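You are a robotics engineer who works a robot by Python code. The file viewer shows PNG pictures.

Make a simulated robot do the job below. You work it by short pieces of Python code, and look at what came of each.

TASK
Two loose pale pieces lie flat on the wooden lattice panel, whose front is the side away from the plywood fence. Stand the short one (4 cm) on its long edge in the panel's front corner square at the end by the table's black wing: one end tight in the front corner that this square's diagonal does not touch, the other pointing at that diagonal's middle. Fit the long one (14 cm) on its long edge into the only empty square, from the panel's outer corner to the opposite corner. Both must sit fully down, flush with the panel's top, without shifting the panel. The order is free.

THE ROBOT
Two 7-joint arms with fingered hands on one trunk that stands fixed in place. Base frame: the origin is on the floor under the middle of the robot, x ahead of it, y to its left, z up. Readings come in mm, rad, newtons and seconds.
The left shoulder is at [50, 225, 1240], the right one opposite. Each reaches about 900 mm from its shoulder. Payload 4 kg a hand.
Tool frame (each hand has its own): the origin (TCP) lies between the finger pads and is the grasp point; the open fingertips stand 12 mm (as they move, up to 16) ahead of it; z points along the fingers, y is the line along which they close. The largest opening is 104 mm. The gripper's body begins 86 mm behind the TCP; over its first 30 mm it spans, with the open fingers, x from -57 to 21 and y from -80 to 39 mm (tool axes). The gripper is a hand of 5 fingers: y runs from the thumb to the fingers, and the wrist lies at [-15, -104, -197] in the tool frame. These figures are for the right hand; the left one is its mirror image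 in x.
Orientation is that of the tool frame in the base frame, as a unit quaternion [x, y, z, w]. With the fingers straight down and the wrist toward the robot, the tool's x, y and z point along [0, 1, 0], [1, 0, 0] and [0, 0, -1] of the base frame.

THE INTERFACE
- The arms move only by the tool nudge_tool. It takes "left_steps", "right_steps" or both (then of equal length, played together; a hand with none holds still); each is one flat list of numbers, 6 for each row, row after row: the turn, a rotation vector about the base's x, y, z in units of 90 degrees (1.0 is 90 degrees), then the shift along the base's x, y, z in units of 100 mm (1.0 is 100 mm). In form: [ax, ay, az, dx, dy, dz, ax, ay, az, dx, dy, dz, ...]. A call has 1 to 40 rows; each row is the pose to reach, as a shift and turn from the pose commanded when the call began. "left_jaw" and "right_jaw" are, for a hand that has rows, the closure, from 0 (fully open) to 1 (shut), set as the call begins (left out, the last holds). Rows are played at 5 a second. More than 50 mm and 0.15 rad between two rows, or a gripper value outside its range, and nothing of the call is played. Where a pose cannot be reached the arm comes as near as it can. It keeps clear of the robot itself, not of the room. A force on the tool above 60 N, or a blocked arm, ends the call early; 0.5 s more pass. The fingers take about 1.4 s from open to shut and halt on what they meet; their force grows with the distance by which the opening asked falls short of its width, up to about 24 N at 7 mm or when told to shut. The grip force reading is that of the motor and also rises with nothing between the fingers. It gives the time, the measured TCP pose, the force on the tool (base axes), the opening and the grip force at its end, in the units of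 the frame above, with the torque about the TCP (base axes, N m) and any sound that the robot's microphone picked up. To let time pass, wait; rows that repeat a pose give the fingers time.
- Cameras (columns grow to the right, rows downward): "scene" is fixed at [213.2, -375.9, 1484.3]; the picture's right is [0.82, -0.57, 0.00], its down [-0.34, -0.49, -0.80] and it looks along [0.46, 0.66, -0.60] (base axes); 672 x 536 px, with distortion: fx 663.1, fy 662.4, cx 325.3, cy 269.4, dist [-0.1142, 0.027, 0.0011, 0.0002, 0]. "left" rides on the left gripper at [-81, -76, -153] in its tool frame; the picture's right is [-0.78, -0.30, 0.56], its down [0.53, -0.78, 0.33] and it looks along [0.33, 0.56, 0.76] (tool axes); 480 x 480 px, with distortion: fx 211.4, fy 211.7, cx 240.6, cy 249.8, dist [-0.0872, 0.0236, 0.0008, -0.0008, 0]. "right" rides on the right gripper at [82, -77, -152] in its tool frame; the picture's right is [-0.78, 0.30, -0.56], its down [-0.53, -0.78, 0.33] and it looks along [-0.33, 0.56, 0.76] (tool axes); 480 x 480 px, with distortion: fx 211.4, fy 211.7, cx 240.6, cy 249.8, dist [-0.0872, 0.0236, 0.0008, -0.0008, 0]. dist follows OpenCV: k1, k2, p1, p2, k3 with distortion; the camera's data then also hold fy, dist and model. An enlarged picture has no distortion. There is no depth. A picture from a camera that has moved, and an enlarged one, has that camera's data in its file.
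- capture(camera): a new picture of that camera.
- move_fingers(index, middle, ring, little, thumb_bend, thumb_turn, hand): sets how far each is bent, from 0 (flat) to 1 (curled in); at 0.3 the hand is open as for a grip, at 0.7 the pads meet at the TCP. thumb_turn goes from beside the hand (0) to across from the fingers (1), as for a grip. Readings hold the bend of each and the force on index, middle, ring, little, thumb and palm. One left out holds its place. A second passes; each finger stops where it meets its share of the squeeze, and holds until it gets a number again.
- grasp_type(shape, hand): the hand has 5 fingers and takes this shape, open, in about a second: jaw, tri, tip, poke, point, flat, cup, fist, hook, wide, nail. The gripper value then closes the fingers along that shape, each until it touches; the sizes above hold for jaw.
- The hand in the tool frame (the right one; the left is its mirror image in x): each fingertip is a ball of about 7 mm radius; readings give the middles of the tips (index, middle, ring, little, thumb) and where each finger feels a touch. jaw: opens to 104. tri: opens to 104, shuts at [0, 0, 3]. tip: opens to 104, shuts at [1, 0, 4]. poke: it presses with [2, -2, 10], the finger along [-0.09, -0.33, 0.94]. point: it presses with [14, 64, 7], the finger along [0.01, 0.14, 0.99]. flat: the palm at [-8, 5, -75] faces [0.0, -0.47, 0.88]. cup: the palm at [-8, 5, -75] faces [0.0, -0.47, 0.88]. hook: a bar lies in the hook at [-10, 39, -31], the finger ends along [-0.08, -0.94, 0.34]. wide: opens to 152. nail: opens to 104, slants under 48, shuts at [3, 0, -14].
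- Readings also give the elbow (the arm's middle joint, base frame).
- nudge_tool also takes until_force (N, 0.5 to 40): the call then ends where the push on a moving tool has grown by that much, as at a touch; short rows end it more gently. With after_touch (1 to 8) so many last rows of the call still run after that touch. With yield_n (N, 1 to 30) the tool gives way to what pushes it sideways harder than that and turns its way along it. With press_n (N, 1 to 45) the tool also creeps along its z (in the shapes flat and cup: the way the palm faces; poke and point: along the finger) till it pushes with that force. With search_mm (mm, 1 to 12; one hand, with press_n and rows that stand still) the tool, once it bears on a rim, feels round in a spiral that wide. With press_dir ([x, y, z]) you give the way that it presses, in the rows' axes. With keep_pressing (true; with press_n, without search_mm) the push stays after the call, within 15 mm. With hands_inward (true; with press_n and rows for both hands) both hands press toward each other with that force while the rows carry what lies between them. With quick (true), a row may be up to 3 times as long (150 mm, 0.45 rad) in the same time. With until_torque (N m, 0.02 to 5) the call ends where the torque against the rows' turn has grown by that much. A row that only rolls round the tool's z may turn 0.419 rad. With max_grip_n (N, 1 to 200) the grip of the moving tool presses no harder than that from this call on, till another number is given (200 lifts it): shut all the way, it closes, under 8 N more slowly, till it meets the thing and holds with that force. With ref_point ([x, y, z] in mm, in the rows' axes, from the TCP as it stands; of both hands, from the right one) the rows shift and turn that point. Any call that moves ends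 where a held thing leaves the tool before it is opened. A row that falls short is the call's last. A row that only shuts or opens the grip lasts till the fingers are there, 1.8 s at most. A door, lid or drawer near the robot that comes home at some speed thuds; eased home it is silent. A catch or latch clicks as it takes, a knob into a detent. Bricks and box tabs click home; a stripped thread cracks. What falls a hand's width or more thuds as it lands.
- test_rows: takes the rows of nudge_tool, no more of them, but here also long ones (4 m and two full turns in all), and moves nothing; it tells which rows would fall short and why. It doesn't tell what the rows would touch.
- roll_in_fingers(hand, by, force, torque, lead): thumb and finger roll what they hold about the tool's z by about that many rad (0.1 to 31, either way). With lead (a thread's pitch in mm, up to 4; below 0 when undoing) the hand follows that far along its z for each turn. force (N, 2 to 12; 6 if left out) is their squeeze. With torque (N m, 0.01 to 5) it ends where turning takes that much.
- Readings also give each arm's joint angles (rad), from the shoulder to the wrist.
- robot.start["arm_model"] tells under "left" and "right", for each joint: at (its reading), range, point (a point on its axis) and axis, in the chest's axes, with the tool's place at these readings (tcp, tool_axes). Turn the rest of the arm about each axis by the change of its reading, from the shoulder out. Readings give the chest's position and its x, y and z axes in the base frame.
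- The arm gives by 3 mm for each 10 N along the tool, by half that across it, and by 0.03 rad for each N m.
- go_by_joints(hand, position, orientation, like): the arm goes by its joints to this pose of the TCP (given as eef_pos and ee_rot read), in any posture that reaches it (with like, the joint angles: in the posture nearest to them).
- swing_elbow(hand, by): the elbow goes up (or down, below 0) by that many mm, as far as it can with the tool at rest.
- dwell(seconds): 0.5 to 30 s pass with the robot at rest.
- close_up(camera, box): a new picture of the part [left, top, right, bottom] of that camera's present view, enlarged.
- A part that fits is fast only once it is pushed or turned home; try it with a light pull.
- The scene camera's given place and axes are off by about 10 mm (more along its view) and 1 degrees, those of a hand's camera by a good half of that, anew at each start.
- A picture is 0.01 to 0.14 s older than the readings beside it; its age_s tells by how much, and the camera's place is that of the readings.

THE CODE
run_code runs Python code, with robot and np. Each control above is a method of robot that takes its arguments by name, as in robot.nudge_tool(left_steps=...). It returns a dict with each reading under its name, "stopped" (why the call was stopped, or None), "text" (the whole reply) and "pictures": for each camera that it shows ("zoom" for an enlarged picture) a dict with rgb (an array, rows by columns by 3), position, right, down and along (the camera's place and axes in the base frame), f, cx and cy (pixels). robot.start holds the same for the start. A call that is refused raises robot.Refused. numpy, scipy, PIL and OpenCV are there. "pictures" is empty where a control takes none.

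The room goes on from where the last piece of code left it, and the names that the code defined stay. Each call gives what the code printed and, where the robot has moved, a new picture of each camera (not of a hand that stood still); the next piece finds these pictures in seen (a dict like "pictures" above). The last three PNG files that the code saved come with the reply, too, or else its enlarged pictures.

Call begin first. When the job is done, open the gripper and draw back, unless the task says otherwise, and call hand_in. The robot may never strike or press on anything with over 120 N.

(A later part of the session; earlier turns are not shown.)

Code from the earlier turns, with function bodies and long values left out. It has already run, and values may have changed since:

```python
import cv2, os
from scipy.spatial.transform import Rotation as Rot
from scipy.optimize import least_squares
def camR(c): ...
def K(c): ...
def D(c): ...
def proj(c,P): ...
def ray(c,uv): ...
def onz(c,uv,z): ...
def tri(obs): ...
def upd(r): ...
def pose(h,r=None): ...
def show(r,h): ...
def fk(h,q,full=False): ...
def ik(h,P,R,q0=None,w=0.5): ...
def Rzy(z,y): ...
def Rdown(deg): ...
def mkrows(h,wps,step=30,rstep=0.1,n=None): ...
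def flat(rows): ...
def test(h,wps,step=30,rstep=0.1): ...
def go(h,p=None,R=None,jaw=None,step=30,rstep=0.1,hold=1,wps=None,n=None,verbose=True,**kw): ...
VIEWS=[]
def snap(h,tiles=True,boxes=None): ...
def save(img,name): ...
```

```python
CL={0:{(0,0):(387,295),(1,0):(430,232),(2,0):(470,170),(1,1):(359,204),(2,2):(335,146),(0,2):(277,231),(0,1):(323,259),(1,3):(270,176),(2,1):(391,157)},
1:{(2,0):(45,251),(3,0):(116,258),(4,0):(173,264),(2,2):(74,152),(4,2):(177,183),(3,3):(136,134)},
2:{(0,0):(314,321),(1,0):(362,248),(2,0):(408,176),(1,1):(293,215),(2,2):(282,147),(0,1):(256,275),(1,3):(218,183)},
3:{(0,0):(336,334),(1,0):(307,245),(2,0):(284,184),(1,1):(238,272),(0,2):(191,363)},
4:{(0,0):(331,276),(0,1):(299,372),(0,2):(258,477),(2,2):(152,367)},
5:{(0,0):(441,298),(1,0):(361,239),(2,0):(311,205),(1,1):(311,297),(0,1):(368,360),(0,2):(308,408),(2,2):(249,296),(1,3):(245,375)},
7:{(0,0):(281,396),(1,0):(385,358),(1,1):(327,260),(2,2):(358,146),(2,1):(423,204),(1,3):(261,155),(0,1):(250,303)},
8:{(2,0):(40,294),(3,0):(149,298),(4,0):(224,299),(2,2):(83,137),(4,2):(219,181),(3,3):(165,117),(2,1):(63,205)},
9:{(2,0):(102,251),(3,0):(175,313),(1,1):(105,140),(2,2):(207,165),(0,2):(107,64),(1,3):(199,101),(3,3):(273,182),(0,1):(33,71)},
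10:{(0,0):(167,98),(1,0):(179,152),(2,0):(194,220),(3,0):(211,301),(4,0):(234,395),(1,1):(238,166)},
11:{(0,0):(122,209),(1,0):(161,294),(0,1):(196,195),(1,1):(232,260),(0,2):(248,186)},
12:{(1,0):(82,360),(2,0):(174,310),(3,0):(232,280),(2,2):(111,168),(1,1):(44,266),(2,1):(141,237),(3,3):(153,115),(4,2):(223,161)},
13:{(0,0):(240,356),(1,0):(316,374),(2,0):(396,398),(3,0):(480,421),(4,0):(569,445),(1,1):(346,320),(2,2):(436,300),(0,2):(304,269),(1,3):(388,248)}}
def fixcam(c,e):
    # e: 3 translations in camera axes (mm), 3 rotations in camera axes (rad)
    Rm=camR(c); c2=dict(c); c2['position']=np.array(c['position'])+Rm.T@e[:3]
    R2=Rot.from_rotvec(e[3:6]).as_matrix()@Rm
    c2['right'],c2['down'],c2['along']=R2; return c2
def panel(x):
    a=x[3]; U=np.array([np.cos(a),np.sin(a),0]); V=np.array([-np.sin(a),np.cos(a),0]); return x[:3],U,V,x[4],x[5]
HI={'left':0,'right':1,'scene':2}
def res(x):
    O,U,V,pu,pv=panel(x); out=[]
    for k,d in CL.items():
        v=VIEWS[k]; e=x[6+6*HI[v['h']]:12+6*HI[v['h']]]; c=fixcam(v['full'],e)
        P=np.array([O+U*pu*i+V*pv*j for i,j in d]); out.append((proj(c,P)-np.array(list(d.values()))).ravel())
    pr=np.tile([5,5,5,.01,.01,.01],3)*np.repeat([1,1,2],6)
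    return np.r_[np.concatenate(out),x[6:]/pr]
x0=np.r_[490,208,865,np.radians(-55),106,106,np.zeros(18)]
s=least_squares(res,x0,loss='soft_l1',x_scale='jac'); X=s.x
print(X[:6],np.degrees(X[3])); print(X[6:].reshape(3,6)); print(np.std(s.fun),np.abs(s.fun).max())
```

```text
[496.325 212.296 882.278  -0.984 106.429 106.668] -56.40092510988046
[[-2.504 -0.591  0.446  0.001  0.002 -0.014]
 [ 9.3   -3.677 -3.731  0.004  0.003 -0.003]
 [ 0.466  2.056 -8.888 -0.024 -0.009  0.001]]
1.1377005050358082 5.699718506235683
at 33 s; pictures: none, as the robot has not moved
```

```python
from scipy.ndimage import map_coordinates, gaussian_filter, gaussian_filter1d
def prep(c):
    if 'g' not in c: c['g']=np.stack([gaussian_filter(np.log(c['rgb'][:,:,k].astype(np.float32)+10),0.8) for k in range(3)])
    return c['g']
def samp(c,uv):
    g=prep(c); return np.stack([map_coordinates(g[k],[uv[...,1],uv[...,0]],order=1,mode='nearest') for k in range(3)],-1)
def fproj(c,P):
    Xc=(P-np.array(c['position']))@camR(c).T
    return np.stack([c['f']*Xc[...,0]/Xc[...,2]+c['cx'],c['f']*Xc[...,1]/Xc[...,2]+c['cy']],-1),Xc[...,2]
# edge samples in grid units: (dir, line index, along position, side)
ES=[]
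for j in range(4):
    for i in range(4):
        for t in (0.25,0.42,0.58,0.75):
            for sd in(-1,1): ES.append((0,j,i+t,sd))
for i in range(5):
    for j in range(3):
        for t in (0.25,0.42,0.58,0.75):
            for sd in(-1,1): ES.append((1,i,j+t,sd))
ES=np.array(ES,float)
def espts(x,th,ES=ES):
    O,U,V,pu,pv=panel(x); d=ES[:,0:1]
    T=np.where(d==0,U,V); N=np.where(d==0,V,U)
    P=O+T*ES[:,2:3]*np.where(d==0,pu,pv)+N*(ES[:,1:2]*np.where(d==0,pv,pu)+ES[:,3:4]*th/2)
    return P,T,N
def handmask(v,uv):
    poly={'left':[(0,290),(50,295),(130,220),(180,200),(245,222),(245,255),(205,265),(235,315),(285,345),(285,380),(240,378),(160,345),(112,410),(90,480),(0,480)],
     'right':[(480,295),(430,300),(350,225),(300,205),(240,230),(245,300),(195,350),(195,380),(240,378),(315,345),(355,410),(370,480),(480,480)],
     'scene':[(460,250),(672,250),(672,536),(545,536),(545,330),(460,310)]}[v['h']]
    poly=np.array(poly,np.float32); return np.array([cv2.pointPolygonTest(poly,(float(a),float(b)),False)>=0 for a,b in uv])
def detect(v,e,x,th,rng=2.5):
    P,T,N=espts(x,th); cf=fixcam(v['full'],e)
    front=((P-cf['position'])@cf['along'])>50
    hm=handmask(v,proj(cf,P)); out=[]
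    offs=np.linspace(-rng-1,rng+1,71); al=np.linspace(-6,6,13)
    for zi,z in enumerate(v['z']):
        c=fixcam(z,e); uv,dep=fproj(c,P); H,W=z['rgb'].shape[:2]
        ok=np.where(front&~hm&(uv[:,0]>20)&(uv[:,0]<W-20)&(uv[:,1]>20)&(uv[:,1]<H-20))[0]
        if not len(ok):continue
        G=P[ok,None,None,:]+N[ok,None,None,:]*offs[None,:,None,None]+T[ok,None,None,:]*al[None,None,:,None]
        I=samp(c,fproj(c,G)[0]).mean(2); gr=np.linalg.norm(np.gradient(gaussian_filter1d(I,1.5,axis=1),axis=1),axis=-1)/(offs[1]-offs[0])
        for k,g in zip(ok,gr):
            m=np.abs(offs)<=rng; gi=np.where(m,g,0); a=gi.argmax()
            if not(m[a-1] and m[a+1]) or g[a]<0.12: continue
            far=np.abs(offs-offs[a])>1.0
            if (g*far).max()>0.75*g[a]: continue
            o=offs[a]+(offs[1]-offs[0])*0.5*(g[a-1]-g[a+1])/(g[a-1]-2*g[a]+g[a+1])
            u=fproj(c,P[k]+N[k]*o)[0]
            out.append((k,(u[0]-z['cx'])/z['f'],(u[1]-z['cy'])/z['f']))
    return np.array(out)
def edgeres(v,e,x,th,ob):
    P,T,N=espts(x,th,ES[ob[:,0].astype(int)]); c=fixcam(v['full'],e)
    d=np.c_[ob[:,1:3],np.ones(len(ob))]@camR(c); d/=np.linalg.norm(d,axis=1)[:,None]
    n=np.cross(d,T); n/=np.linalg.norm(n,axis=1)[:,None]
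    w=P-c['position']; return np.sum(w*n,1)/np.linalg.norm(w,axis=1)*300
NV=14
def unpack(y): return y[:24],y[24],y[25:].reshape(-1,6)
def res2(y):
    x,th,pv=unpack(y); out=[]
    for k in range(NV):
        v=VIEWS[k]; e=x[6+6*HI[v['h']]:12+6*HI[v['h']]]+pv[k]
        out.append(edgeres(v,e,x,th,OB[k])/0.3)
    pr=np.tile([5,5,5,.01,.01,.01],3)*np.repeat([1,1,2],6)
    return np.r_[np.concatenate(out),x[6:]/pr,(pv/np.array([.1,.1,.1,.0004,.0004,.0004])).ravel()]
Y=np.r_[X,7,np.zeros(6*NV)]
for rng in (3,2,1.5):
    x,th,pv=unpack(Y)
    OB=[detect(VIEWS[k],x[6+6*HI[VIEWS[k]['h']]:12+6*HI[VIEWS[k]['h']]]+pv[k],x,th,rng) for k in range(NV)]
    s=least_squares(res2,Y,loss='cauchy',x_scale='jac',max_nfev=15); Y=s.x
    x,th,pv=unpack(Y)
    print([len(o) for o in OB]); print(x[:6],np.degrees(x[3]),th); print(x[6:].reshape(3,6)*[1,1,1,1e3,1e3,1e3]); print(np.median(np.abs(s.fun))*0.3)
print(pv*[1,1,1,1e3,1e3,1e3])
```

```text
[169, 143, 188, 80, 55, 139, 156, 134, 121, 169, 72, 84, 145, 226]
[496.591 212.406 882.727  -0.983 106.54  106.593] -56.34491321311472 7.076447259050277
[[ -2.332  -0.462   0.462   0.42    1.682 -11.344]
 [  8.884  -3.675  -3.018   5.183   2.913  -5.064]
 [  1.18    1.823  -4.661 -24.3    -9.885  -1.667]]
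0.07457675189610635
[184, 144, 187, 83, 72, 145, 179, 131, 126, 164, 108, 101, 145, 233]
[496.896 212.337 883.344  -0.983 106.316 106.336] -56.315189977539944 7.0613053267011745
[[ -1.901   0.325   0.863  -2.453   3.254  -9.197]
 [  7.724  -4.025  -2.794   5.655   1.566  -5.05 ]
 [  4.719  -2.376  -4.364 -20.477  -6.493  -3.57 ]]
0.04076524831424686
[177, 144, 192, 87, 72, 147, 182, 130, 133, 169, 115, 101, 146, 233]
[496.965 212.275 881.057  -0.982 106.088 106.108] -56.26011061280946 7.047953013146766
[[ -0.213   1.143   3.073  -2.748   3.819  -8.334]
 [  5.783  -3.721  -0.485   5.234   1.92   -4.171]
 [  6.047  -1.503  -1.533 -19.312  -4.765  -3.468]]
0.03879978488471164
[[-0.012  0.032 -0.044  1.817  0.039  0.633]
 [-0.011  0.646 -0.048 -2.144  0.329  0.106]
 [-0.013  0.043  0.029  1.554  0.131 -0.059]
 [ 0.036 -0.051  0.046 -0.566 -0.187 -1.95 ]
 [-0.078 -0.27  -0.024  0.029  0.583  0.708]
 [ 1.234  0.011  0.    -0.074  0.075 -0.921]
 [-0.702 -0.821 -0.016  0.227 -0.949  0.017]
 [ 0.066  1.578  0.839 -0.152 -0.127 -0.094]
 [-0.044  0.     0.002 -0.105  0.151  0.096]
 [ 1.704  0.024 -0.363 -0.058 -0.004 -0.149]
 [ 0.049  0.028  1.566  0.257 -2.714 -0.711]
 [ 0.819 -0.049  0.06  -0.023 -0.072 -0.1  ]
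 [-0.009 -0.383  0.012  0.077 -0.314  0.391]
 [ 0.    -0.    -0.    -0.004 -0.002 -0.001]]
at 33 s; pictures: none, as the robot has not moved
```

```python
def rob(r,c=1.0): return np.sign(r)*c*np.sqrt(np.log1p((r/c)**2))
def res2(y):
    x,th,pv=unpack(y); out=[]
    for k in range(NV):
        v=VIEWS[k]; e=x[6+6*HI[v['h']]:12+6*HI[v['h']]]+pv[k]
        out.append(rob(edgeres(v,e,x,th,OB[k])/0.15))
    pr=np.tile([4,4,4,.007,.007,.007],3)*np.repeat([1,1,2],6)
    return np.r_[np.concatenate(out),x[6:]/pr,(pv/np.array([.6,.6,.6,.0015,.0015,.0015])).ravel()]
for rng in (1.5,1.2):
    x,th,pv=unpack(Y)
    OB=[detect(VIEWS[k],x[6+6*HI[VIEWS[k]['h']]:12+6*HI[VIEWS[k]['h']]]+pv[k],x,th,rng) for k in range(NV)]
    s=least_squares(res2,Y,x_scale='jac',max_nfev=40); Y=s.x
    x,th,pv=unpack(Y)
    print(s.status,x[:6],np.degrees(x[3]),th); print(x[6:].reshape(3,6)*[1,1,1,1e3,1e3,1e3]); print(np.median(np.abs(s.fun))*0.15)
print(pv*[1,1,1,1e3,1e3,1e3])
cov=np.linalg.inv(s.jac.T@s.jac); print('sd',np.sqrt(np.diag(cov))[:25])
X,TH,PV=unpack(Y); O,U,V,PU,PVV=panel(X); ZT=O[2]
EC={h:X[6+6*i:12+6*i].copy() for h,i in HI.items()}
for k in range(NV): VIEWS[k]['e']=EC[VIEWS[k]['h']]+PV[k]
def G(i,j,dz=0): return O+U*PU*i+V*PVV*j+np.array([0,0,dz])
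def ortho(v,cen,ax,ay,w,h,s):
    # picture of the plane through cen spanned by ax (right), ay (up); s px per mm
    xs=(np.arange(int(w*s))-w*s/2)/s; ys=-(np.arange(int(h*s))-h*s/2)/s
    P=np.array(cen)+xs[None,:,None]*np.array(ax)+ys[:,None,None]*np.array(ay)
    out=np.zeros(P.shape[:2]+(3,),np.uint8); e=v.get('e',EC[v['h']])
    for z in v['z']:
        uv,dep=fproj(fixcam(z,e),P); H,W=z['rgb'].shape[:2]
        m=(dep>0)&(uv[...,0]>=0)&(uv[...,0]<=W-1)&(uv[...,1]>=0)&(uv[...,1]<=H-1)
        im=cv2.remap(z['rgb'],uv[...,0].astype(np.float32),uv[...,1].astype(np.float32),cv2.INTER_CUBIC); out[m]=im[m]
    return out
save(ortho(VIEWS[7],G(0.8,1.0),U,V,240,260,4),'a0.png')
save(ortho(VIEWS[8],G(3.3,0.6),U,V,200,200,4),'a1.png')
```

```text
2 [497.013 212.202 882.466  -0.982 106.199 106.209] -56.28059406490909 7.039834353593947
[[ -1.05    0.643   1.939  -2.538   3.656  -8.716]
 [  7.2    -4.073  -1.641   5.187   1.148  -4.39 ]
 [  6.09   -2.845  -3.484 -18.924  -4.876  -3.701]]
0.03240542963991004
2 [497.004 212.205 882.411  -0.982 106.206 106.216] -56.28285800373045 7.040301496174412
[[ -1.029   0.673   1.963  -2.593   3.611  -8.715]
 [  7.185  -4.047  -1.624   5.209   1.161  -4.422]
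 [  6.098  -2.844  -3.516 -18.878  -4.87   -3.745]]
0.03231932586418825
[[-0.018 -0.002 -0.399  1.431  0.386  0.907]
 [-0.206  0.453 -0.633 -1.5    0.352  0.44 ]
 [-0.011  0.109 -0.028  0.691  0.056  0.112]
 [ 0.138 -0.144  0.059 -1.089  0.25  -1.853]
 [-0.49  -0.513 -0.149  0.304 -0.099  1.414]
 [ 0.873  0.157  0.174 -0.862  0.531 -0.958]
 [-0.819 -1.118 -0.288  0.326 -1.23  -0.01 ]
 [ 0.302  1.527  0.676 -0.915  0.27  -0.012]
 [-0.391  0.074  0.04  -0.186  0.351 -0.003]
 [ 1.31   0.28  -0.458 -0.08   0.508 -0.381]
 [-0.194  0.265  1.151  0.359 -0.851 -1.105]
 [ 0.171 -0.251 -0.013  0.738  0.193 -0.063]
 [-0.527 -0.913 -0.123  0.905 -0.5    0.91 ]
 [ 0.034 -0.016 -0.02  -0.217 -0.056 -0.043]]
sd [0.312 0.31  1.63  0.001 0.15  0.152 1.    0.562 1.257 0.001 0.001 0.001 0.941 0.65  1.299 0.001 0.001 0.001 1.361 1.579 1.654 0.002 0.002 0.002
 0.015]
at 33 s; pictures: a0.png, a1.png
```

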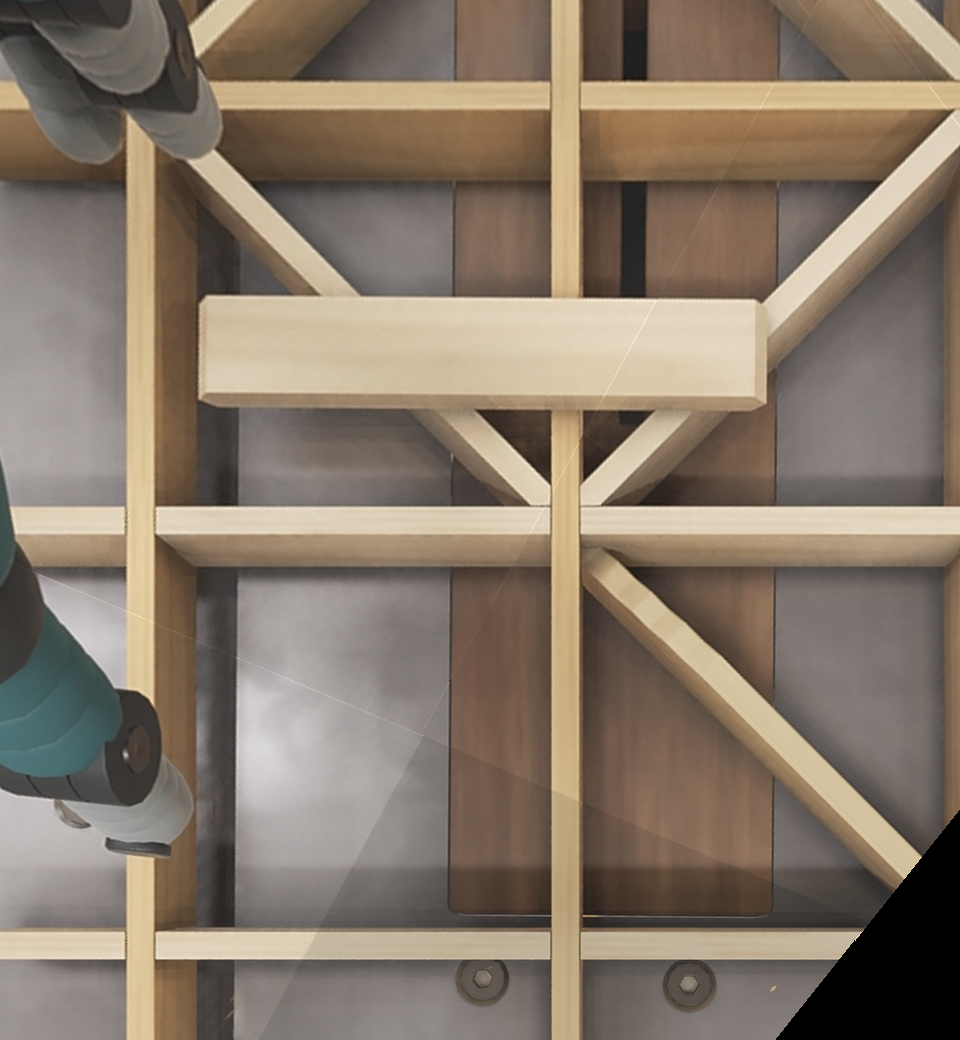

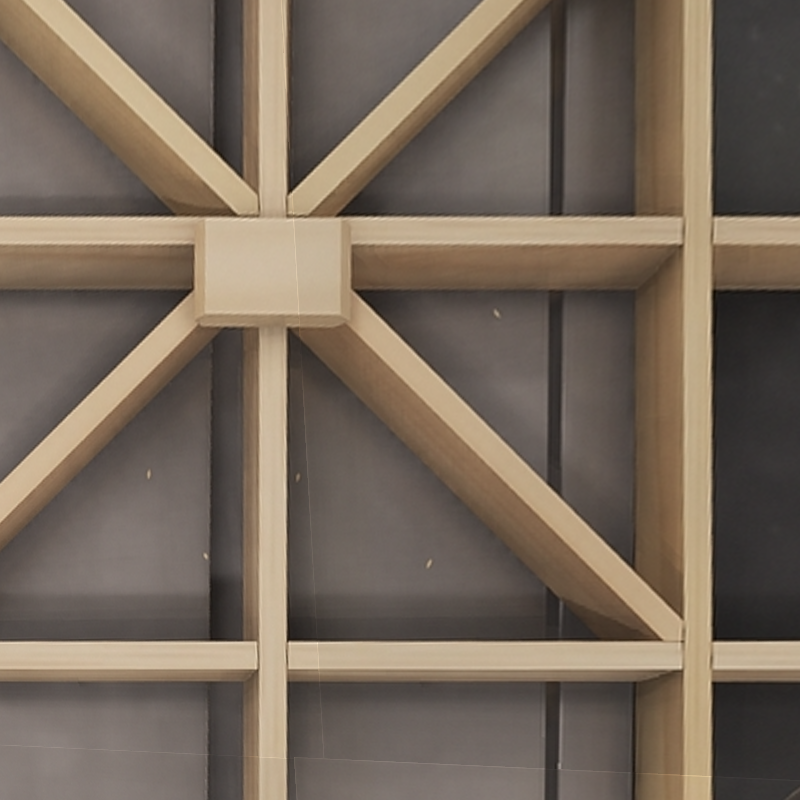

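```python
def grid(img,s,step=10):
    img=img.copy();H,W=img.shape[:2]
    for k in range(-40,41):
        x=int(round(W/2+k*step*s));y=int(round(H/2+k*step*s))
        if 0<=x<W: cv2.line(img,(x,0),(x,12 if k else 24),(255,0,0),1);cv2.line(img,(x,H-12),(x,H),(255,0,0),1)
        if 0<=y<H: cv2.line(img,(0,y),(12 if k else 24,y),(255,0,0),1);cv2.line(img,(W-12,y),(W,y),(255,0,0),1)
    return img
save(np.vstack([grid(ortho(VIEWS[k],G(0.8,1.35,7),U,V,160,50,6),6) for k in (7,9,2)]),'a0.png')
save(np.vstack([np.hstack([grid(ortho(VIEWS[k],G(3,1,7),U,V,60,60,8),8) for k in ks]) for ks in ((8,9),(12,2))]),'a1.png')
# side view of the front rail (plane v=-3.5) for its height
save(np.vstack([grid(ortho(VIEWS[k],G(2,0,-12)-V*3.52,U,[0,0,1],120,40,8),8) for k in (13,10,9)]),'a2.png')
```

```text
at 33 s; pictures: a0.png, a1.png, a2.png
```

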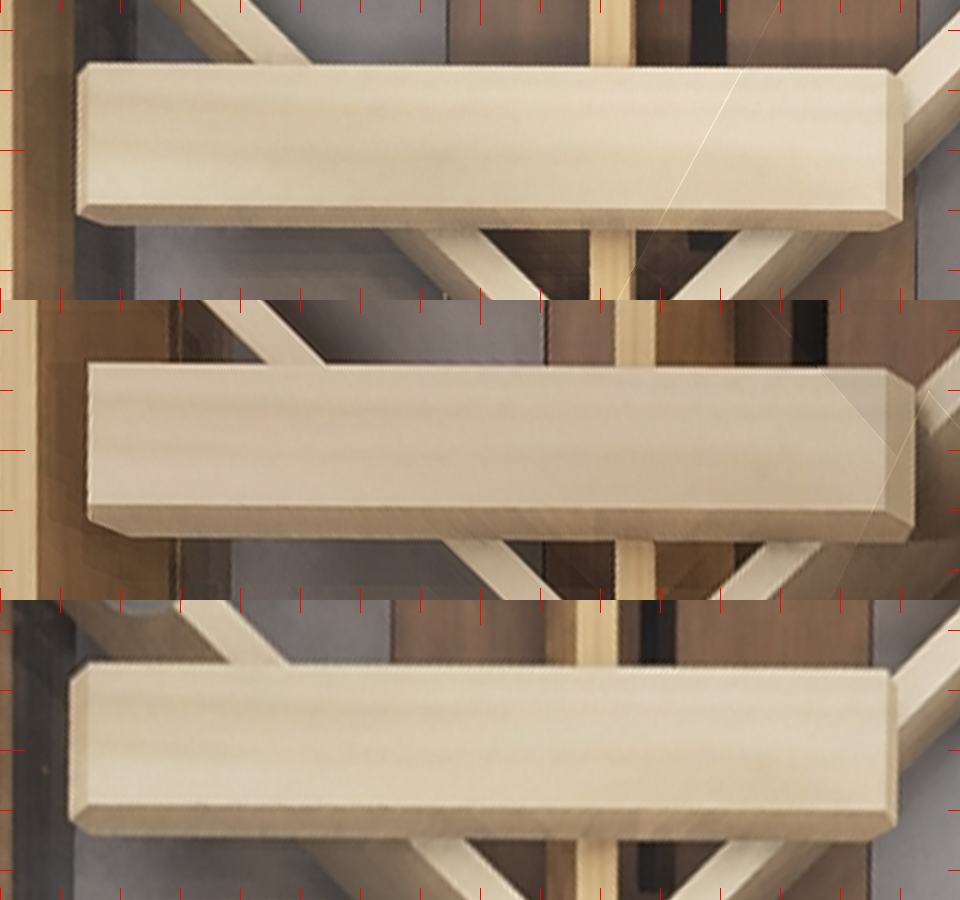

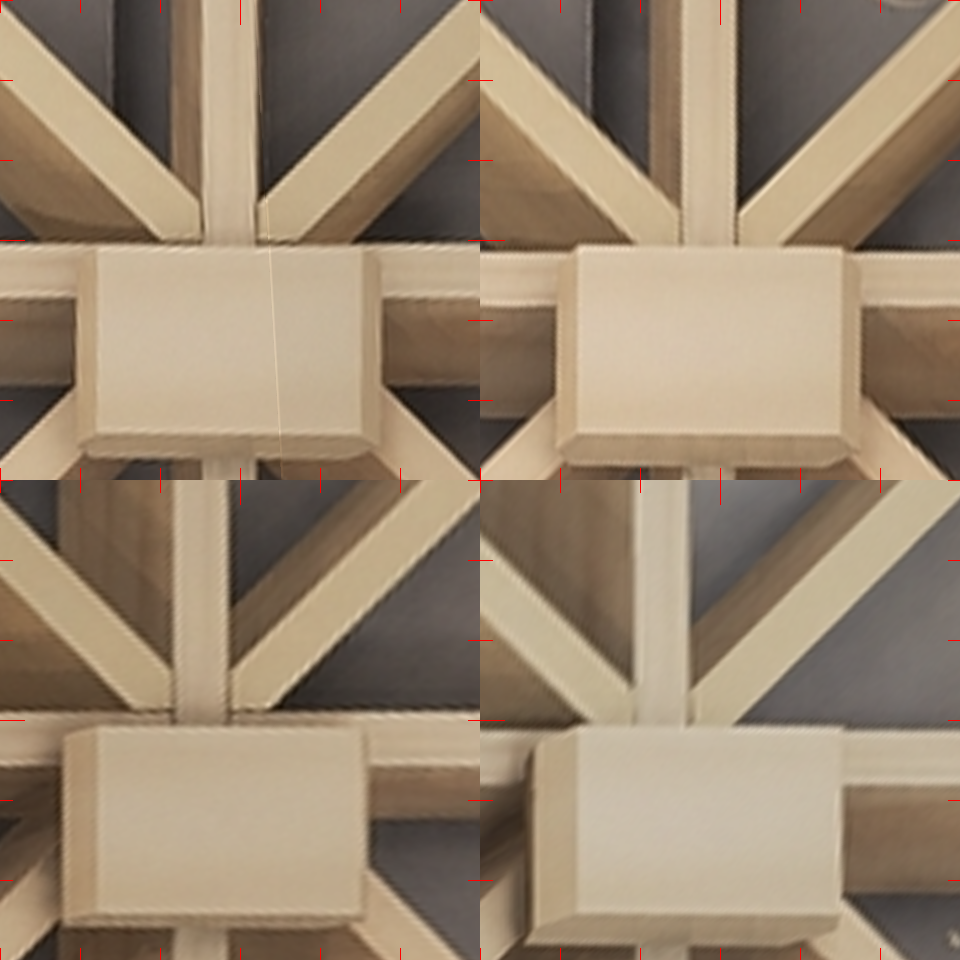

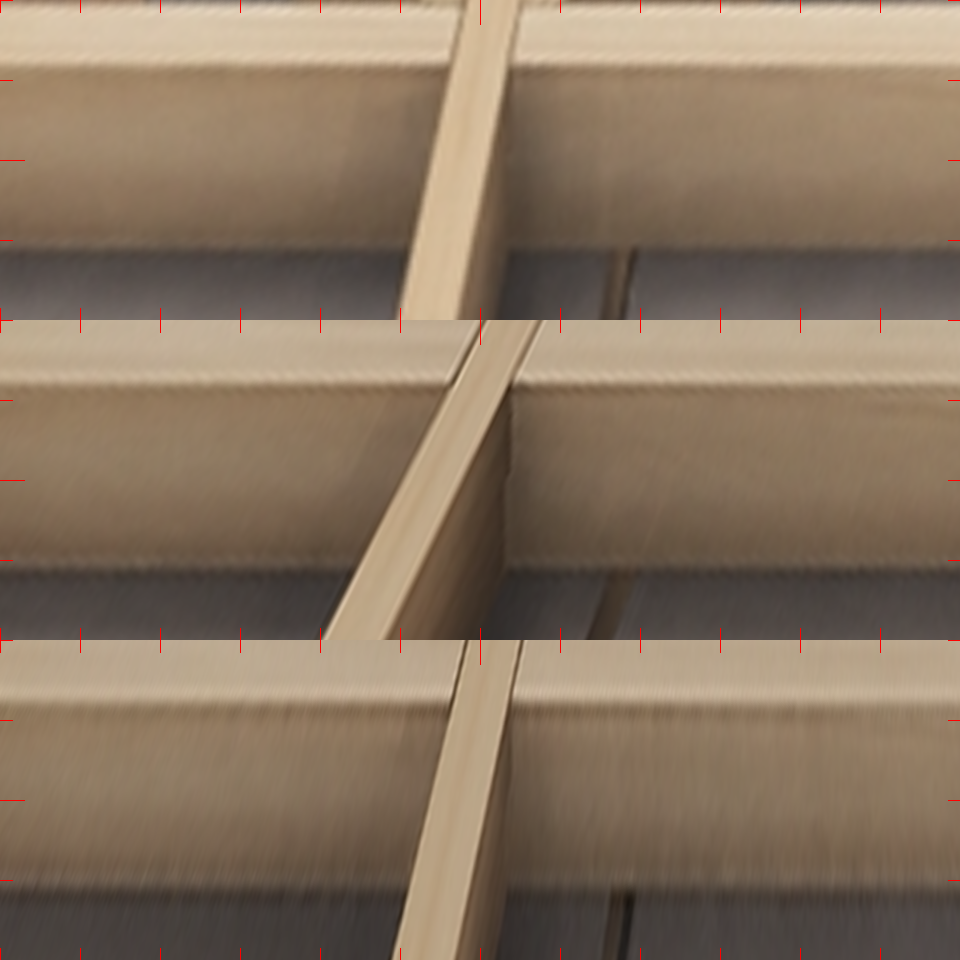

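```python
def Pm(u,v,dz=0): return O+U*u+V*v+np.array([0,0,dz])
def toP(P): d=np.array(P)-O; return np.array([d@U,d@V,d[2]])
HV=np.degrees(np.arctan2(V[1],V[0])); print(HV)
def chk(h,p,R,q0=None,name=''):
    q,ep,er,mg=ik(h,np.array(p,float),R,q0); P,Rt,pts,ax=fk(h,q,True)
    print(name,h,q,'err %.1f %.3f margin %.2f'%(ep,er,mg),'elbow',pts[3].round(),'wrist',pts[5].round()); return q
qr=chk('right',Pm(145,145.3,3),Rdown(HV),name='pick long')
chk('right',Pm(317.3,93.6,3),Rdown(HV),name='pick short')
chk('left',Pm(53.1,53.1,-5),Rdown(HV-135),name='ins long')
chk('right',Pm(53.1,53.1,-5),Rdown(HV+45),name='ins long')
chk('right',Pm(342,23.5,-5),Rdown(HV+45),name='ins short')
chk('left',Pm(342,23.5,-5),Rdown(HV-135),name='ins short')
for H in ([520,0,1150],[560,0,1120],[600,0,1100]):
  for roll in (90,60,45):
    a=np.radians(roll); Rr=Rot.from_rotvec([0,-a,0])
    zA=Rr.apply([0,0,-1]); yA=Rr.apply([1,0,0])
    for al in (0,25):
        RA=Rzy(zA*np.cos(np.radians(al))+np.array([0,1,0])*np.sin(np.radians(al)),yA)
        chk('right',np.array(H)+[0,-30,0],RA,qr,name=f'{H} {roll} {al}')
    chk('left',np.array(H)+[0,30,0],Rzy(-yA,zA),name=f'{H} {roll} B')
    chk('left',np.array(H)+[0,30,0],Rzy(yA,-zA),name=f'{H} {roll} B2')
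```

```text
33.717141996269554
pick long right [ 1.221 -0.334 -1.182  0.386  0.899 -0.802  0.142] err 0.0 0.000 margin 0.07 elbow [ 358.  -93. 1135.] wrist [ 620.  102. 1083.]
pick short right [ 1.184  0.029 -1.094  0.619  1.036 -0.86  -0.096] err 0.0 0.000 margin 0.43 elbow [ 378. -218. 1116.] wrist [ 672.  -70. 1083.]
ins long left [ 0.815  0.503 -0.619  1.201  1.417 -1.63  -1.388] err 0.0 0.000 margin 0.38 elbow [ 289.  383. 1037.] wrist [ 606.  297. 1075.]
ins long right [ 1.058 -0.126 -1.159  0.924  1.193 -1.025 -0.526] err 0.0 0.000 margin 0.28 elbow [ 355. -163. 1077.] wrist [ 565.   92. 1075.]
ins short right [ 1.181  0.055 -0.798  0.419  1.361 -1.236 -1.265] err 0.0 0.000 margin 0.38 elbow [ 380. -230. 1119.] wrist [ 701. -165. 1075.]
ins short left [ 1.276 -0.231 -0.502  0.118  1.078 -1.242 -1.626] err 24.5 0.131 margin 0.08 elbow [ 379.  135. 1158.] wrist [ 690.   51. 1081.]
[520, 0, 1150] 90 0 right [ 0.888  0.497 -1.504  2.077 -1.296 -1.517  1.546] err 0.0 0.000 margin 0.44 elbow [ 297. -375. 1041.] wrist [ 323.  -45. 1046.]
[520, 0, 1150] 90 25 right [ 0.931  0.74  -1.501  2.118 -1.364 -1.129  2.034] err 0.0 0.000 margin 0.40 elbow [ 269. -447. 1078.] wrist [ 348. -127. 1046.]
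[520, 0, 1150] 90 B left [ 1.338  0.334 -0.974  1.928  0.816 -1.977  1.172] err 0.0 0.000 margin 0.03 elbow [ 380.  324. 1173.] wrist [ 416.   45. 1347.]
[520, 0, 1150] 90 B2 left [ 0.589 -0.208 -0.161  0.987  2.832 -1.977  2.819] err 21.0 0.190 margin 0.03 elbow [257. 149. 966.] wrist [577.  67. 957.]
[520, 0, 1150] 60 0 right [ 0.355  0.084 -0.761  2.296 -0.793 -1.175  0.666] err 0.0 0.000 margin 0.22 elbow [ 185. -241.  916.] wrist [ 297.  -45. 1158.]
[520, 0, 1150] 60 25 right [ 0.105 -0.128 -0.309  2.347  0.058 -0.76   0.089] err 0.0 0.000 margin 0.17 elbow [ 106. -175.  897.] wrist [ 318. -127. 1146.]
[520, 0, 1150] 60 B left [ 1.512  0.293 -1.088  1.488  1.345 -1.977  1.106] err 0.0 0.000 margin 0.03 elbow [ 391.  309. 1229.] wrist [ 528.   45. 1373.]
[520, 0, 1150] 60 B2 left [ 0.976  0.264 -1.572  1.191 -2.18  -1.977  2.085] err 0.0 0.000 margin 0.03 elbow [ 335.  297. 1047.] wrist [512.  45. 927.]
[520, 0, 1150] 45 0 right [ 0.662  0.164 -0.834  2.302 -0.453 -1.631  0.713] err 0.0 0.000 margin 0.21 elbow [ 275. -268.  974.] wrist [ 307.  -45. 1216.]
[520, 0, 1150] 45 25 right [ 0.333  0.011 -0.387  2.369 -0.007 -1.192  0.442] err 0.0 0.000 margin 0.14 elbow [ 182. -222.  915.] wrist [ 324. -127. 1198.]
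[520, 0, 1150] 45 B left [ 1.605  0.25  -1.24   1.234  1.613 -1.977  1.021] err 0.0 0.000 margin 0.03 elbow [ 394.  293. 1258.] wrist [ 586.   45. 1363.]
[520, 0, 1150] 45 B2 left [ 1.12   0.332 -1.856  1.449 -1.838 -1.977  1.926] err 0.0 0.000 margin 0.03 elbow [ 352.  321. 1088.] wrist [454.  45. 937.]
[560, 0, 1120] 90 0 right [ 0.962  0.48  -1.586  1.914 -1.263 -1.542  1.705] err 0.0 0.000 margin 0.47 elbow [ 312. -369. 1056.] wrist [ 363.  -45. 1016.]
[560, 0, 1120] 90 25 right [ 1.058  0.691 -1.659  1.944 -1.373 -1.212  2.192] err 0.0 0.000 margin 0.57 elbow [ 295. -433. 1099.] wrist [ 388. -127. 1016.]
[560, 0, 1120] 90 B left [ 1.236  0.297 -0.929  1.817  0.676 -1.905  1.039] err 0.0 0.000 margin 0.10 elbow [ 375.  312. 1139.] wrist [ 456.   45. 1317.]
[560, 0, 1120] 90 B2 left [ 0.634 -0.187 -0.155  0.845  2.832 -1.977  2.795] err 33.0 0.292 margin 0.03 elbow [270. 156. 975.] wrist [588.  77. 932.]
[560, 0, 1120] 60 0 right [ 0.289  0.028 -0.653  2.159 -0.803 -0.974  0.68 ] err 0.0 0.000 margin 0.35 elbow [ 166. -223.  908.] wrist [ 337.  -45. 1128.]
[560, 0, 1120] 60 25 right [ 0.132 -0.115 -0.267  2.194  0.135 -0.631  0.044] err 0.0 0.000 margin 0.29 elbow [ 115. -180.  898.] wrist [ 358. -127. 1116.]
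[560, 0, 1120] 60 B left [ 1.417  0.221 -1.002  1.342  1.162 -1.977  0.957] err 0.0 0.000 margin 0.03 elbow [ 393.  285. 1197.] wrist [ 568.   45. 1343.]
[560, 0, 1120] 60 B2 left [ 0.848  0.117 -1.279  0.873 -2.339 -1.977  2.35 ] err 0.0 0.000 margin 0.03 elbow [ 317.  247. 1012.] wrist [552.  45. 897.]
[560, 0, 1120] 45 0 right [ 0.604  0.174 -0.788  2.178 -0.458 -1.456  0.744] err 0.0 0.000 margin 0.34 elbow [ 259. -272.  962.] wrist [ 347.  -45. 1186.]
[560, 0, 1120] 45 25 right [ 0.315  0.007 -0.346  2.227  0.031 -1.035  0.398] err 0.0 0.000 margin 0.29 elbow [ 177. -221.  913.] wrist [ 364. -127. 1168.]
[560, 0, 1120] 45 B left [ 1.538  0.167 -1.178  1.042  1.451 -1.977  0.871] err 0.0 0.000 margin 0.03 elbow [ 399.  265. 1236.] wrist [ 626.   45. 1333.]
[560, 0, 1120] 45 B2 left [ 1.047  0.257 -1.778  1.204 -1.832 -1.977  2.102] err 0.0 0.000 margin 0.03 elbow [ 346.  295. 1064.] wrist [494.  45. 907.]
[600, 0, 1100] 90 0 right [ 1.025  0.445 -1.645  1.757 -1.218 -1.544  1.837] err 0.0 0.000 margin 0.46 elbow [ 327. -358. 1070.] wrist [403. -45. 996.]
[600, 0, 1100] 90 25 right [ 1.148  0.627 -1.767  1.778 -1.356 -1.26   2.325] err 0.0 0.000 margin 0.68 elbow [ 318. -415. 1115.] wrist [ 428. -127.  996.]
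[600, 0, 1100] 90 B left [ 1.222  0.28  -0.94   1.682  0.633 -1.795  0.966] err 0.0 0.000 margin 0.21 elbow [ 375.  306. 1134.] wrist [ 496.   45. 1297.]
[600, 0, 1100] 90 B2 left [ 0.696 -0.178 -0.141  0.701  2.832 -1.977  2.783] err 44.8 0.378 margin 0.03 elbow [286. 160. 988.] wrist [600.  86. 917.]
[600, 0, 1100] 60 0 right [ 0.123 -0.371 -0.332  2.021 -0.669 -0.553  0.221] err 0.0 0.000 margin 0.03 elbow [109. -92. 921.] wrist [ 377.  -45. 1108.]
[600, 0, 1100] 60 25 right [ 0.196 -0.096 -0.244  2.044  0.19  -0.538  0.023] err 0.0 0.000 margin 0.31 elbow [ 137. -187.  902.] wrist [ 398. -127. 1096.]
[600, 0, 1100] 60 B left [ 1.352  0.116 -0.869  1.154  0.946 -1.976  0.781] err 0.0 0.000 margin 0.03 elbow [ 394.  250. 1176.] wrist [ 608.   45. 1323.]
[600, 0, 1100] 60 B2 left [ 0.767 -0.124 -0.63   0.519 -2.832 -1.977  2.69 ] err 3.4 0.026 margin 0.03 elbow [ 302.  170. 1002.] wrist [584.  48. 880.]
[600, 0, 1100] 45 0 right [ 0.603  0.173 -0.755  2.046 -0.447 -1.325  0.776] err 0.0 0.000 margin 0.47 elbow [ 259. -272.  962.] wrist [ 387.  -45. 1166.]
[600, 0, 1100] 45 25 right [ 0.35   0.013 -0.324  2.082  0.068 -0.922  0.38 ] err 0.0 0.000 margin 0.41 elbow [ 188. -223.  917.] wrist [ 404. -127. 1148.]
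[600, 0, 1100] 45 B left [ 1.501  0.042 -1.054  0.772  1.231 -1.977  0.678] err 0.0 0.000 margin 0.03 elbow [ 401.  222. 1225.] wrist [ 666.   45. 1313.]
[600, 0, 1100] 45 B2 left [ 1.003  0.157 -1.708  0.934 -1.81  -1.977  2.285] err 0.0 0.000 margin 0.03 elbow [ 343.  260. 1050.] wrist [534.  45. 887.]
at 33 s; pictures: none, as the robot has not moved
```

```python
def zoom(h,box): return robot.close_up(camera=h,box=[int(round(b)) for b in box])['pictures']['zoom']
ims=[]
for j in (0.65,0.78,0.93,1.0):
    r=go('right',jaw=j,hold=3,max_grip_n=8); print(j,r['right_fingertips'],r['right_bend'])
    ims.append(zoom('right',[190,240,290,340])['rgb'])
save(np.vstack([np.hstack(ims[:2]),np.hstack(ims[2:])]),'a0.png')
r=upd(robot.grasp_type(shape='nail',hand='right'))
ims=[]
for j in (0.6,0.7,0.78,1.0):
    r=go('right',jaw=j,hold=3,max_grip_n=8); print(j,r['right_fingertips'],r['right_bend'])
    ims.append(zoom('right',[190,240,290,340])['rgb'])
save(np.vstack([np.hstack(ims[:2]),np.hstack(ims[2:])]),'a1.png')
```

```text
right t 34.8 stop: None pos [ 621.  -201.8 1050.5] err [ 1.  -1.8  0.5] rerr [ 0.    -0.003 -0.001] F [-0.9, -1.1, 0.3] open 33.3 gf 0.1 [0.1, 0.0, 0.1, 0.0, 0.0, 0.0]
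   > right joints allow a turn about the tool's z of: [2.967, -2.094]
0.65 [[0.5, 25.4, 4.1], [-9.4, -3.4, -46.9], [-24.9, -7.4, -54.7], [-36.2, -8.1, -62.2], [0.0, -25.8, 4.1]] [0.55, 0.93, 0.95, 0.96, 0.58, 1.0]
right t 36.0 stop: None pos [ 621.  -201.8 1050.5] err [ 1.  -1.8  0.5] rerr [ 0.    -0.003 -0.001] F [0.1, -0.3, 0.3] open 21.3 gf 0.0 [0.0, 0.0, 0.0, 0.0, 0.1, 0.1]
   > right joints allow a turn about the tool's z of: [2.967, -2.094]
0.78 [[0.1, 18.0, 5.0], [-9.4, -3.4, -46.9], [-24.9, -7.4, -54.7], [-36.2, -8.1, -62.2], [-0.4, -18.8, 2.2]] [0.6, 0.93, 0.95, 0.96, 0.61, 1.0]
right t 37.6 stop: None pos [ 621.  -201.8 1050.5] err [ 1.  -1.8  0.5] rerr [ 0.    -0.003 -0.001] F [0.9, -0.4, 0.8] open 8.0 gf 0.2 [0.0, 0.0, 0.1, 0.1, 0.0, 0.0]
   > right joints allow a turn about the tool's z of: [2.967, -2.094]
0.93 [[0.0, 10.0, 3.9], [-8.9, -3.4, -48.2], [-25.0, -6.1, -55.7], [-36.2, -8.1, -62.2], [0.1, -11.5, 3.4]] [0.67, 0.93, 0.95, 0.96, 0.67, 1.0]
right t 39.1 stop: None pos [ 621.  -201.8 1050.5] err [ 1.  -1.8  0.5] rerr [ 0.    -0.003 -0.001] F [-0.8, 0.4, 0.3] open 0.1 gf 8.5 [0.0, 0.0, 0.0, 0.0, 0.0, 0.0]
   > right joints allow a turn about the tool's z of: [2.967, -2.094]
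1.0 [[1.7, 3.5, 3.5], [-9.2, -2.6, -55.3], [-24.4, -6.6, -63.1], [-35.8, -7.1, -67.8], [-1.0, -4.6, 3.2]] [0.7, 0.98, 1.0, 1.0, 0.7, 1.0]
right t 41.8 stop: None pos [ 621.  -201.8 1050.5] err [ 1.  -1.8  0.5] rerr [ 0.    -0.003 -0.001] F [-0.6, 0.5, 0.1] open 42.7 gf 0.1 [0.0, 0.1, 0.0, 0.0, 0.0, 0.0]
   > right joints allow a turn about the tool's z of: [2.967, -2.094]
0.6 [[0.6, 27.8, -14.2], [-9.5, -4.2, -47.3], [-25.7, -6.6, -54.6], [-37.4, -8.1, -61.7], [1.2, -29.1, -15.2]] [0.63, 0.93, 0.95, 0.96, 0.42, 1.0]
right t 43.2 stop: None pos [ 621.  -201.8 1050.5] err [ 1.  -1.8  0.5] rerr [ 0.    -0.003 -0.001] F [0.2, 0.3, 0.2] open 31.4 gf 0.0 [0.0, 0.0, 0.1, 0.0, 0.0, 0.2]
   > right joints allow a turn about the tool's z of: [2.967, -2.094]
0.7 [[2.0, 23.1, -14.0], [-9.5, -4.2, -47.3], [-25.7, -6.6, -54.6], [-35.9, -8.4, -62.7], [1.6, -23.3, -16.0]] [0.7, 0.93, 0.95, 0.96, 0.5, 1.0]
right t 44.8 stop: None pos [ 621.  -201.8 1050.5] err [ 1.  -1.8  0.5] rerr [ 0.    -0.003 -0.001] F [-0.8, -0.9, 0.4] open 23.3 gf 0.1 [0.0, 0.1, 0.1, 0.1, 0.1, 0.0]
   > right joints allow a turn about the tool's z of: [2.967, -2.094]
0.78 [[2.3, 19.7, -13.9], [-9.5, -4.2, -47.3], [-25.7, -6.6, -54.6], [-36.9, -7.7, -62.2], [2.5, -18.5, -15.2]] [0.72, 0.93, 0.95, 0.96, 0.5, 1.0]
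right t 47.1 stop: None pos [ 621.  -201.8 1050.5] err [ 1.  -1.8  0.5] rerr [ 0.    -0.003 -0.001] F [0.6, -0.5, -0.5] open 0.0 gf 8.0 [0.1, 0.0, 0.1, 0.1, 0.1, 0.0]
   > right joints allow a turn about the tool's z of: [2.967, -2.094]
1.0 [[4.0, 2.6, -13.9], [-9.6, -4.2, -53.6], [-25.1, -7.7, -60.6], [-35.7, -8.2, -67.3], [2.5, -7.3, -14.4]] [0.77, 0.97, 0.99, 1.0, 0.5, 1.0]
at 47 s; pictures: scene, right, a0.png, a1.png
```

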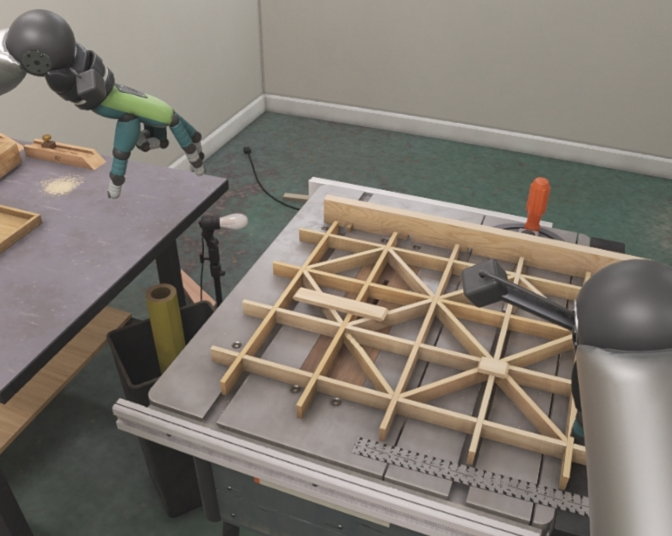

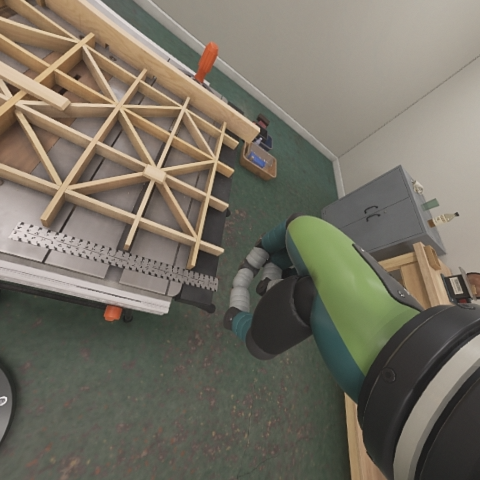

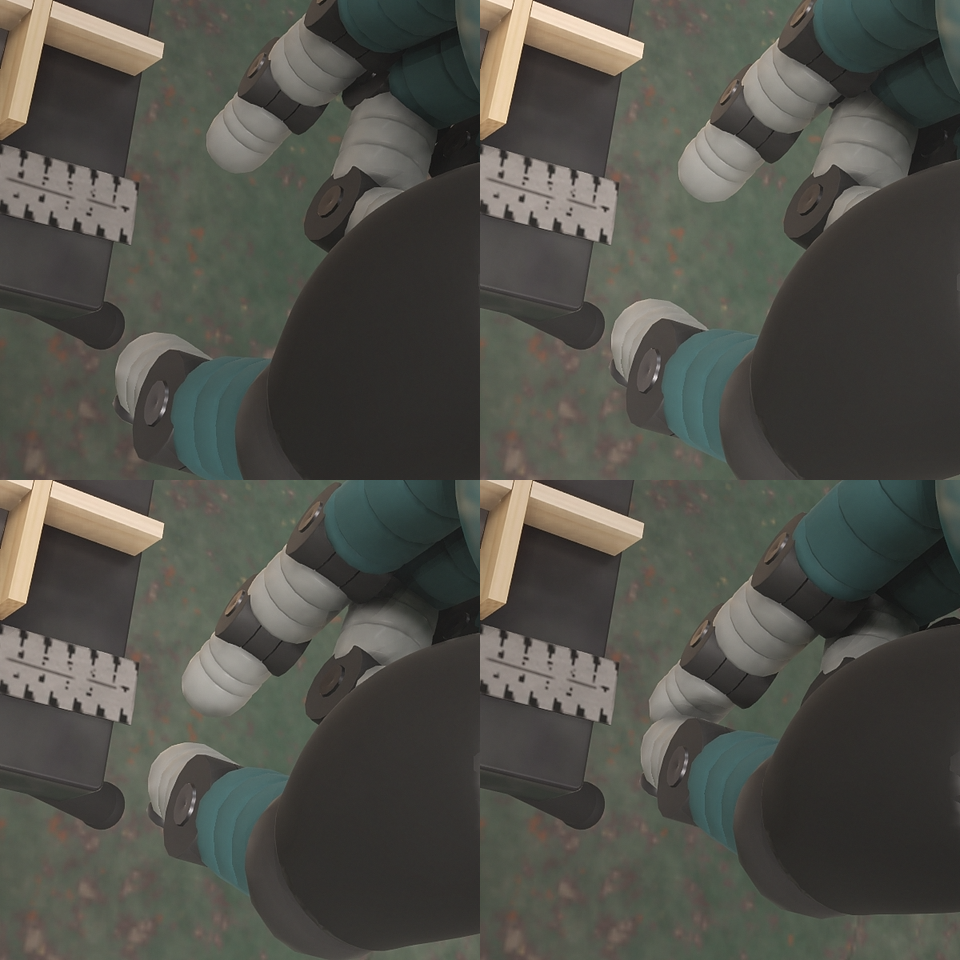

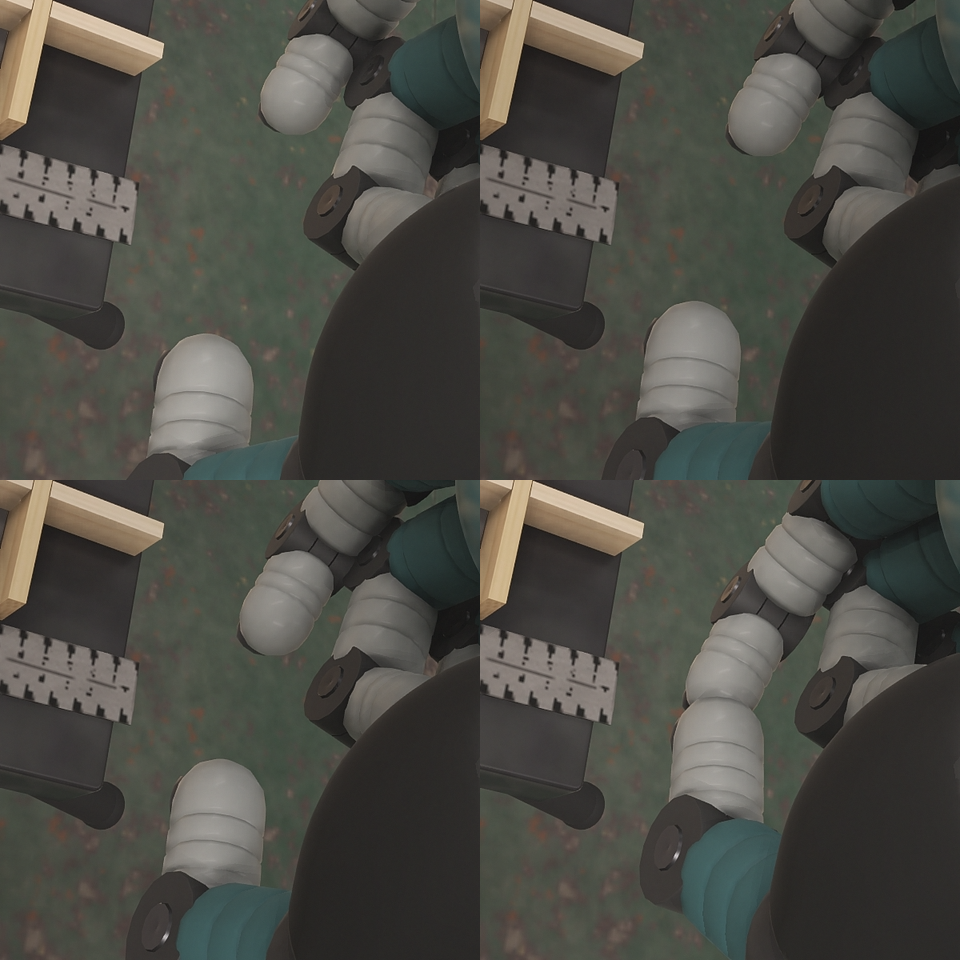

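```python
r=upd(robot.grasp_type(shape='tip',hand='right'))
go('right',wps=[(Pm(50,53,130),Rdown(HV))],jaw=0.92,hold=0)
r=go('right',Pm(50,53,0),hold=3)
print(r['right_fingertips'])
def meanF(h,s=1.0):
    r=upd(robot.dwell(seconds=s)); return np.array(r[h+'_wrist_force']),r
print(meanF('right')[0])
for dz in (-7,-9,-10,-11,-12,-13,-14,-15,-16):
    r=go('right',Pm(50,53,dz),hold=1,verbose=False)
    F,r=meanF('right'); ft=np.array(r['right_fingertips'])
    print(dz,toP(pose('right')[0]),F,r['right_finger forces'],ft[0],ft[4])
    if F[2]>1.5: break
print(r['text'])
```

```text
right t 51.3 stop: None pos [ 569.3  199.9 1013.2] err [ 0.457 -0.136  0.789] rerr [0.003 0.001 0.001] F [-0.5, -0.3, 0.0] open 7.9 gf 0.0 [0.0, 0.0, 0.1, 0.0, 0.0, 0.0]
   > right joints allow a turn about the tool's z of: [1.047, -1.396]
right t 53.0 stop: None pos [566.2 198.9 883.9] err [-2.643 -1.136  1.489] rerr [ 0.004 -0.     0.001] F [-0.4, 0.7, 0.0] open 7.9 gf 0.0 [0.0, 0.0, 0.0, 0.1, 0.1, 0.0]
   > right joints allow a turn about the tool's z of: [0.873, -1.222]
[[0.7, 10.2, 3.7], [-9.1, -3.5, -47.1], [-24.9, -7.0, -55.2], [-35.9, -8.5, -62.6], [-0.2, -12.0, 2.0]]
[ 0.  -0.2  1.1]
-7 [49.866 50.393 -4.711] [-0.6 -0.2 -0.4] [0.0, 0.0, 0.0, 0.1, 0.0, 0.0] [ 0.7 10.2  3.7] [ -0.2 -12.    2. ]
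-9 [49.395 51.669 -7.811] [-0.1  0.2  0.3] [0.0, 0.0, 0.0, 0.1, 0.0, 0.1] [ 0.7 10.2  3.7] [ -0.2 -12.    2. ]
-10 [49.839 51.252 -8.911] [1.2 0.6 1. ] [0.0, 0.0, 0.0, 0.0, 0.1, 0.0] [ 0.7 10.2  3.7] [ -0.2 -12.    2. ]
-11 [49.839 52.334 -8.811] [-0.1  0.2  0.1] [0.1, 0.0, 0.0, 0.0, 0.3, 0.0] [ 0.7 10.2  3.7] [ -0.2 -12.    2. ]
-12 [ 49.396  53.832 -10.011] [-0.1 -0.1  3.5] [0.1, 0.1, 0.1, 0.0, 2.6, 0.1] [ 1.5 10.7  3.8] [ -0.2 -12.    2. ]
t: 62.0
left_eef_pos: [479.7, 381.1, 1080.4]
left_ee_rot: [0.705, 0.709, 0.0, -0.001]
left_wrist_force: [0.8, 0.0, 0.8]
left_mean force: [0.04, -0.07, -0.05]
left_torque: [0.0, -0.01, -0.01]
left_opening: 102.0
left_finger_force: 0.1
left_shape: tri
left_bend: [0.31, 0.3, 0.95, 0.96, 0.3, 0.97]
left_finger forces: [0.0, 0.1, 0.0, 0.1, 0.1, 0.1]
left_fingertips: [[-8.5, 57.8, 3.3], [9.1, 58.5, 3.9], [24.6, -7.8, -54.7], [35.9, -7.5, -61.1], [0.4, -60.3, 2.6]]
left_joint angles: [0.489, 1.293, -0.222, 2.114, 1.131, -1.403, 0.595]
left_elbow: [115.4, 557.6, 1165.7]
right_eef_pos: [569.2, 201.0, 872.4]
right_ee_rot: [0.471, 0.882, 0.001, -0.001]
right_wrist_force: [-0.1, -0.1, 3.5]
right_mean force: [-0.26, -0.89, 2.41]
right_torque: [-0.02, 0.05, 0.0]
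right_opening: 9.5
right_finger_force: 0.0
right_shape: tip
right_bend: [0.67, 0.93, 0.95, 0.96, 0.67, 1.0]
right_finger forces: [0.1, 0.1, 0.1, 0.0, 2.6, 0.1]
right_fingertips: [[1.5, 10.7, 3.8], [-9.1, -3.5, -47.1], [-24.9, -7.0, -55.2], [-35.9, -8.5, -62.6], [-0.2, -12.0, 2.0]]
right_touch: [-, -, -, -, [3.2, -14.9, 11.6]]
right_joint angles: [1.199, -0.08, -1.567, 1.162, 0.749, -0.977, 0.843]
right_elbow: [373.9, -177.4, 1114.2]
chest position: [0.4, -0.4, 1239.6]
chest axes: [[1.0, 0.0, 0.0001], [0.0, 1.0, 0.0001], [-0.0001, -0.0001, 1.0]]
at 62 s; pictures: scene, right
```

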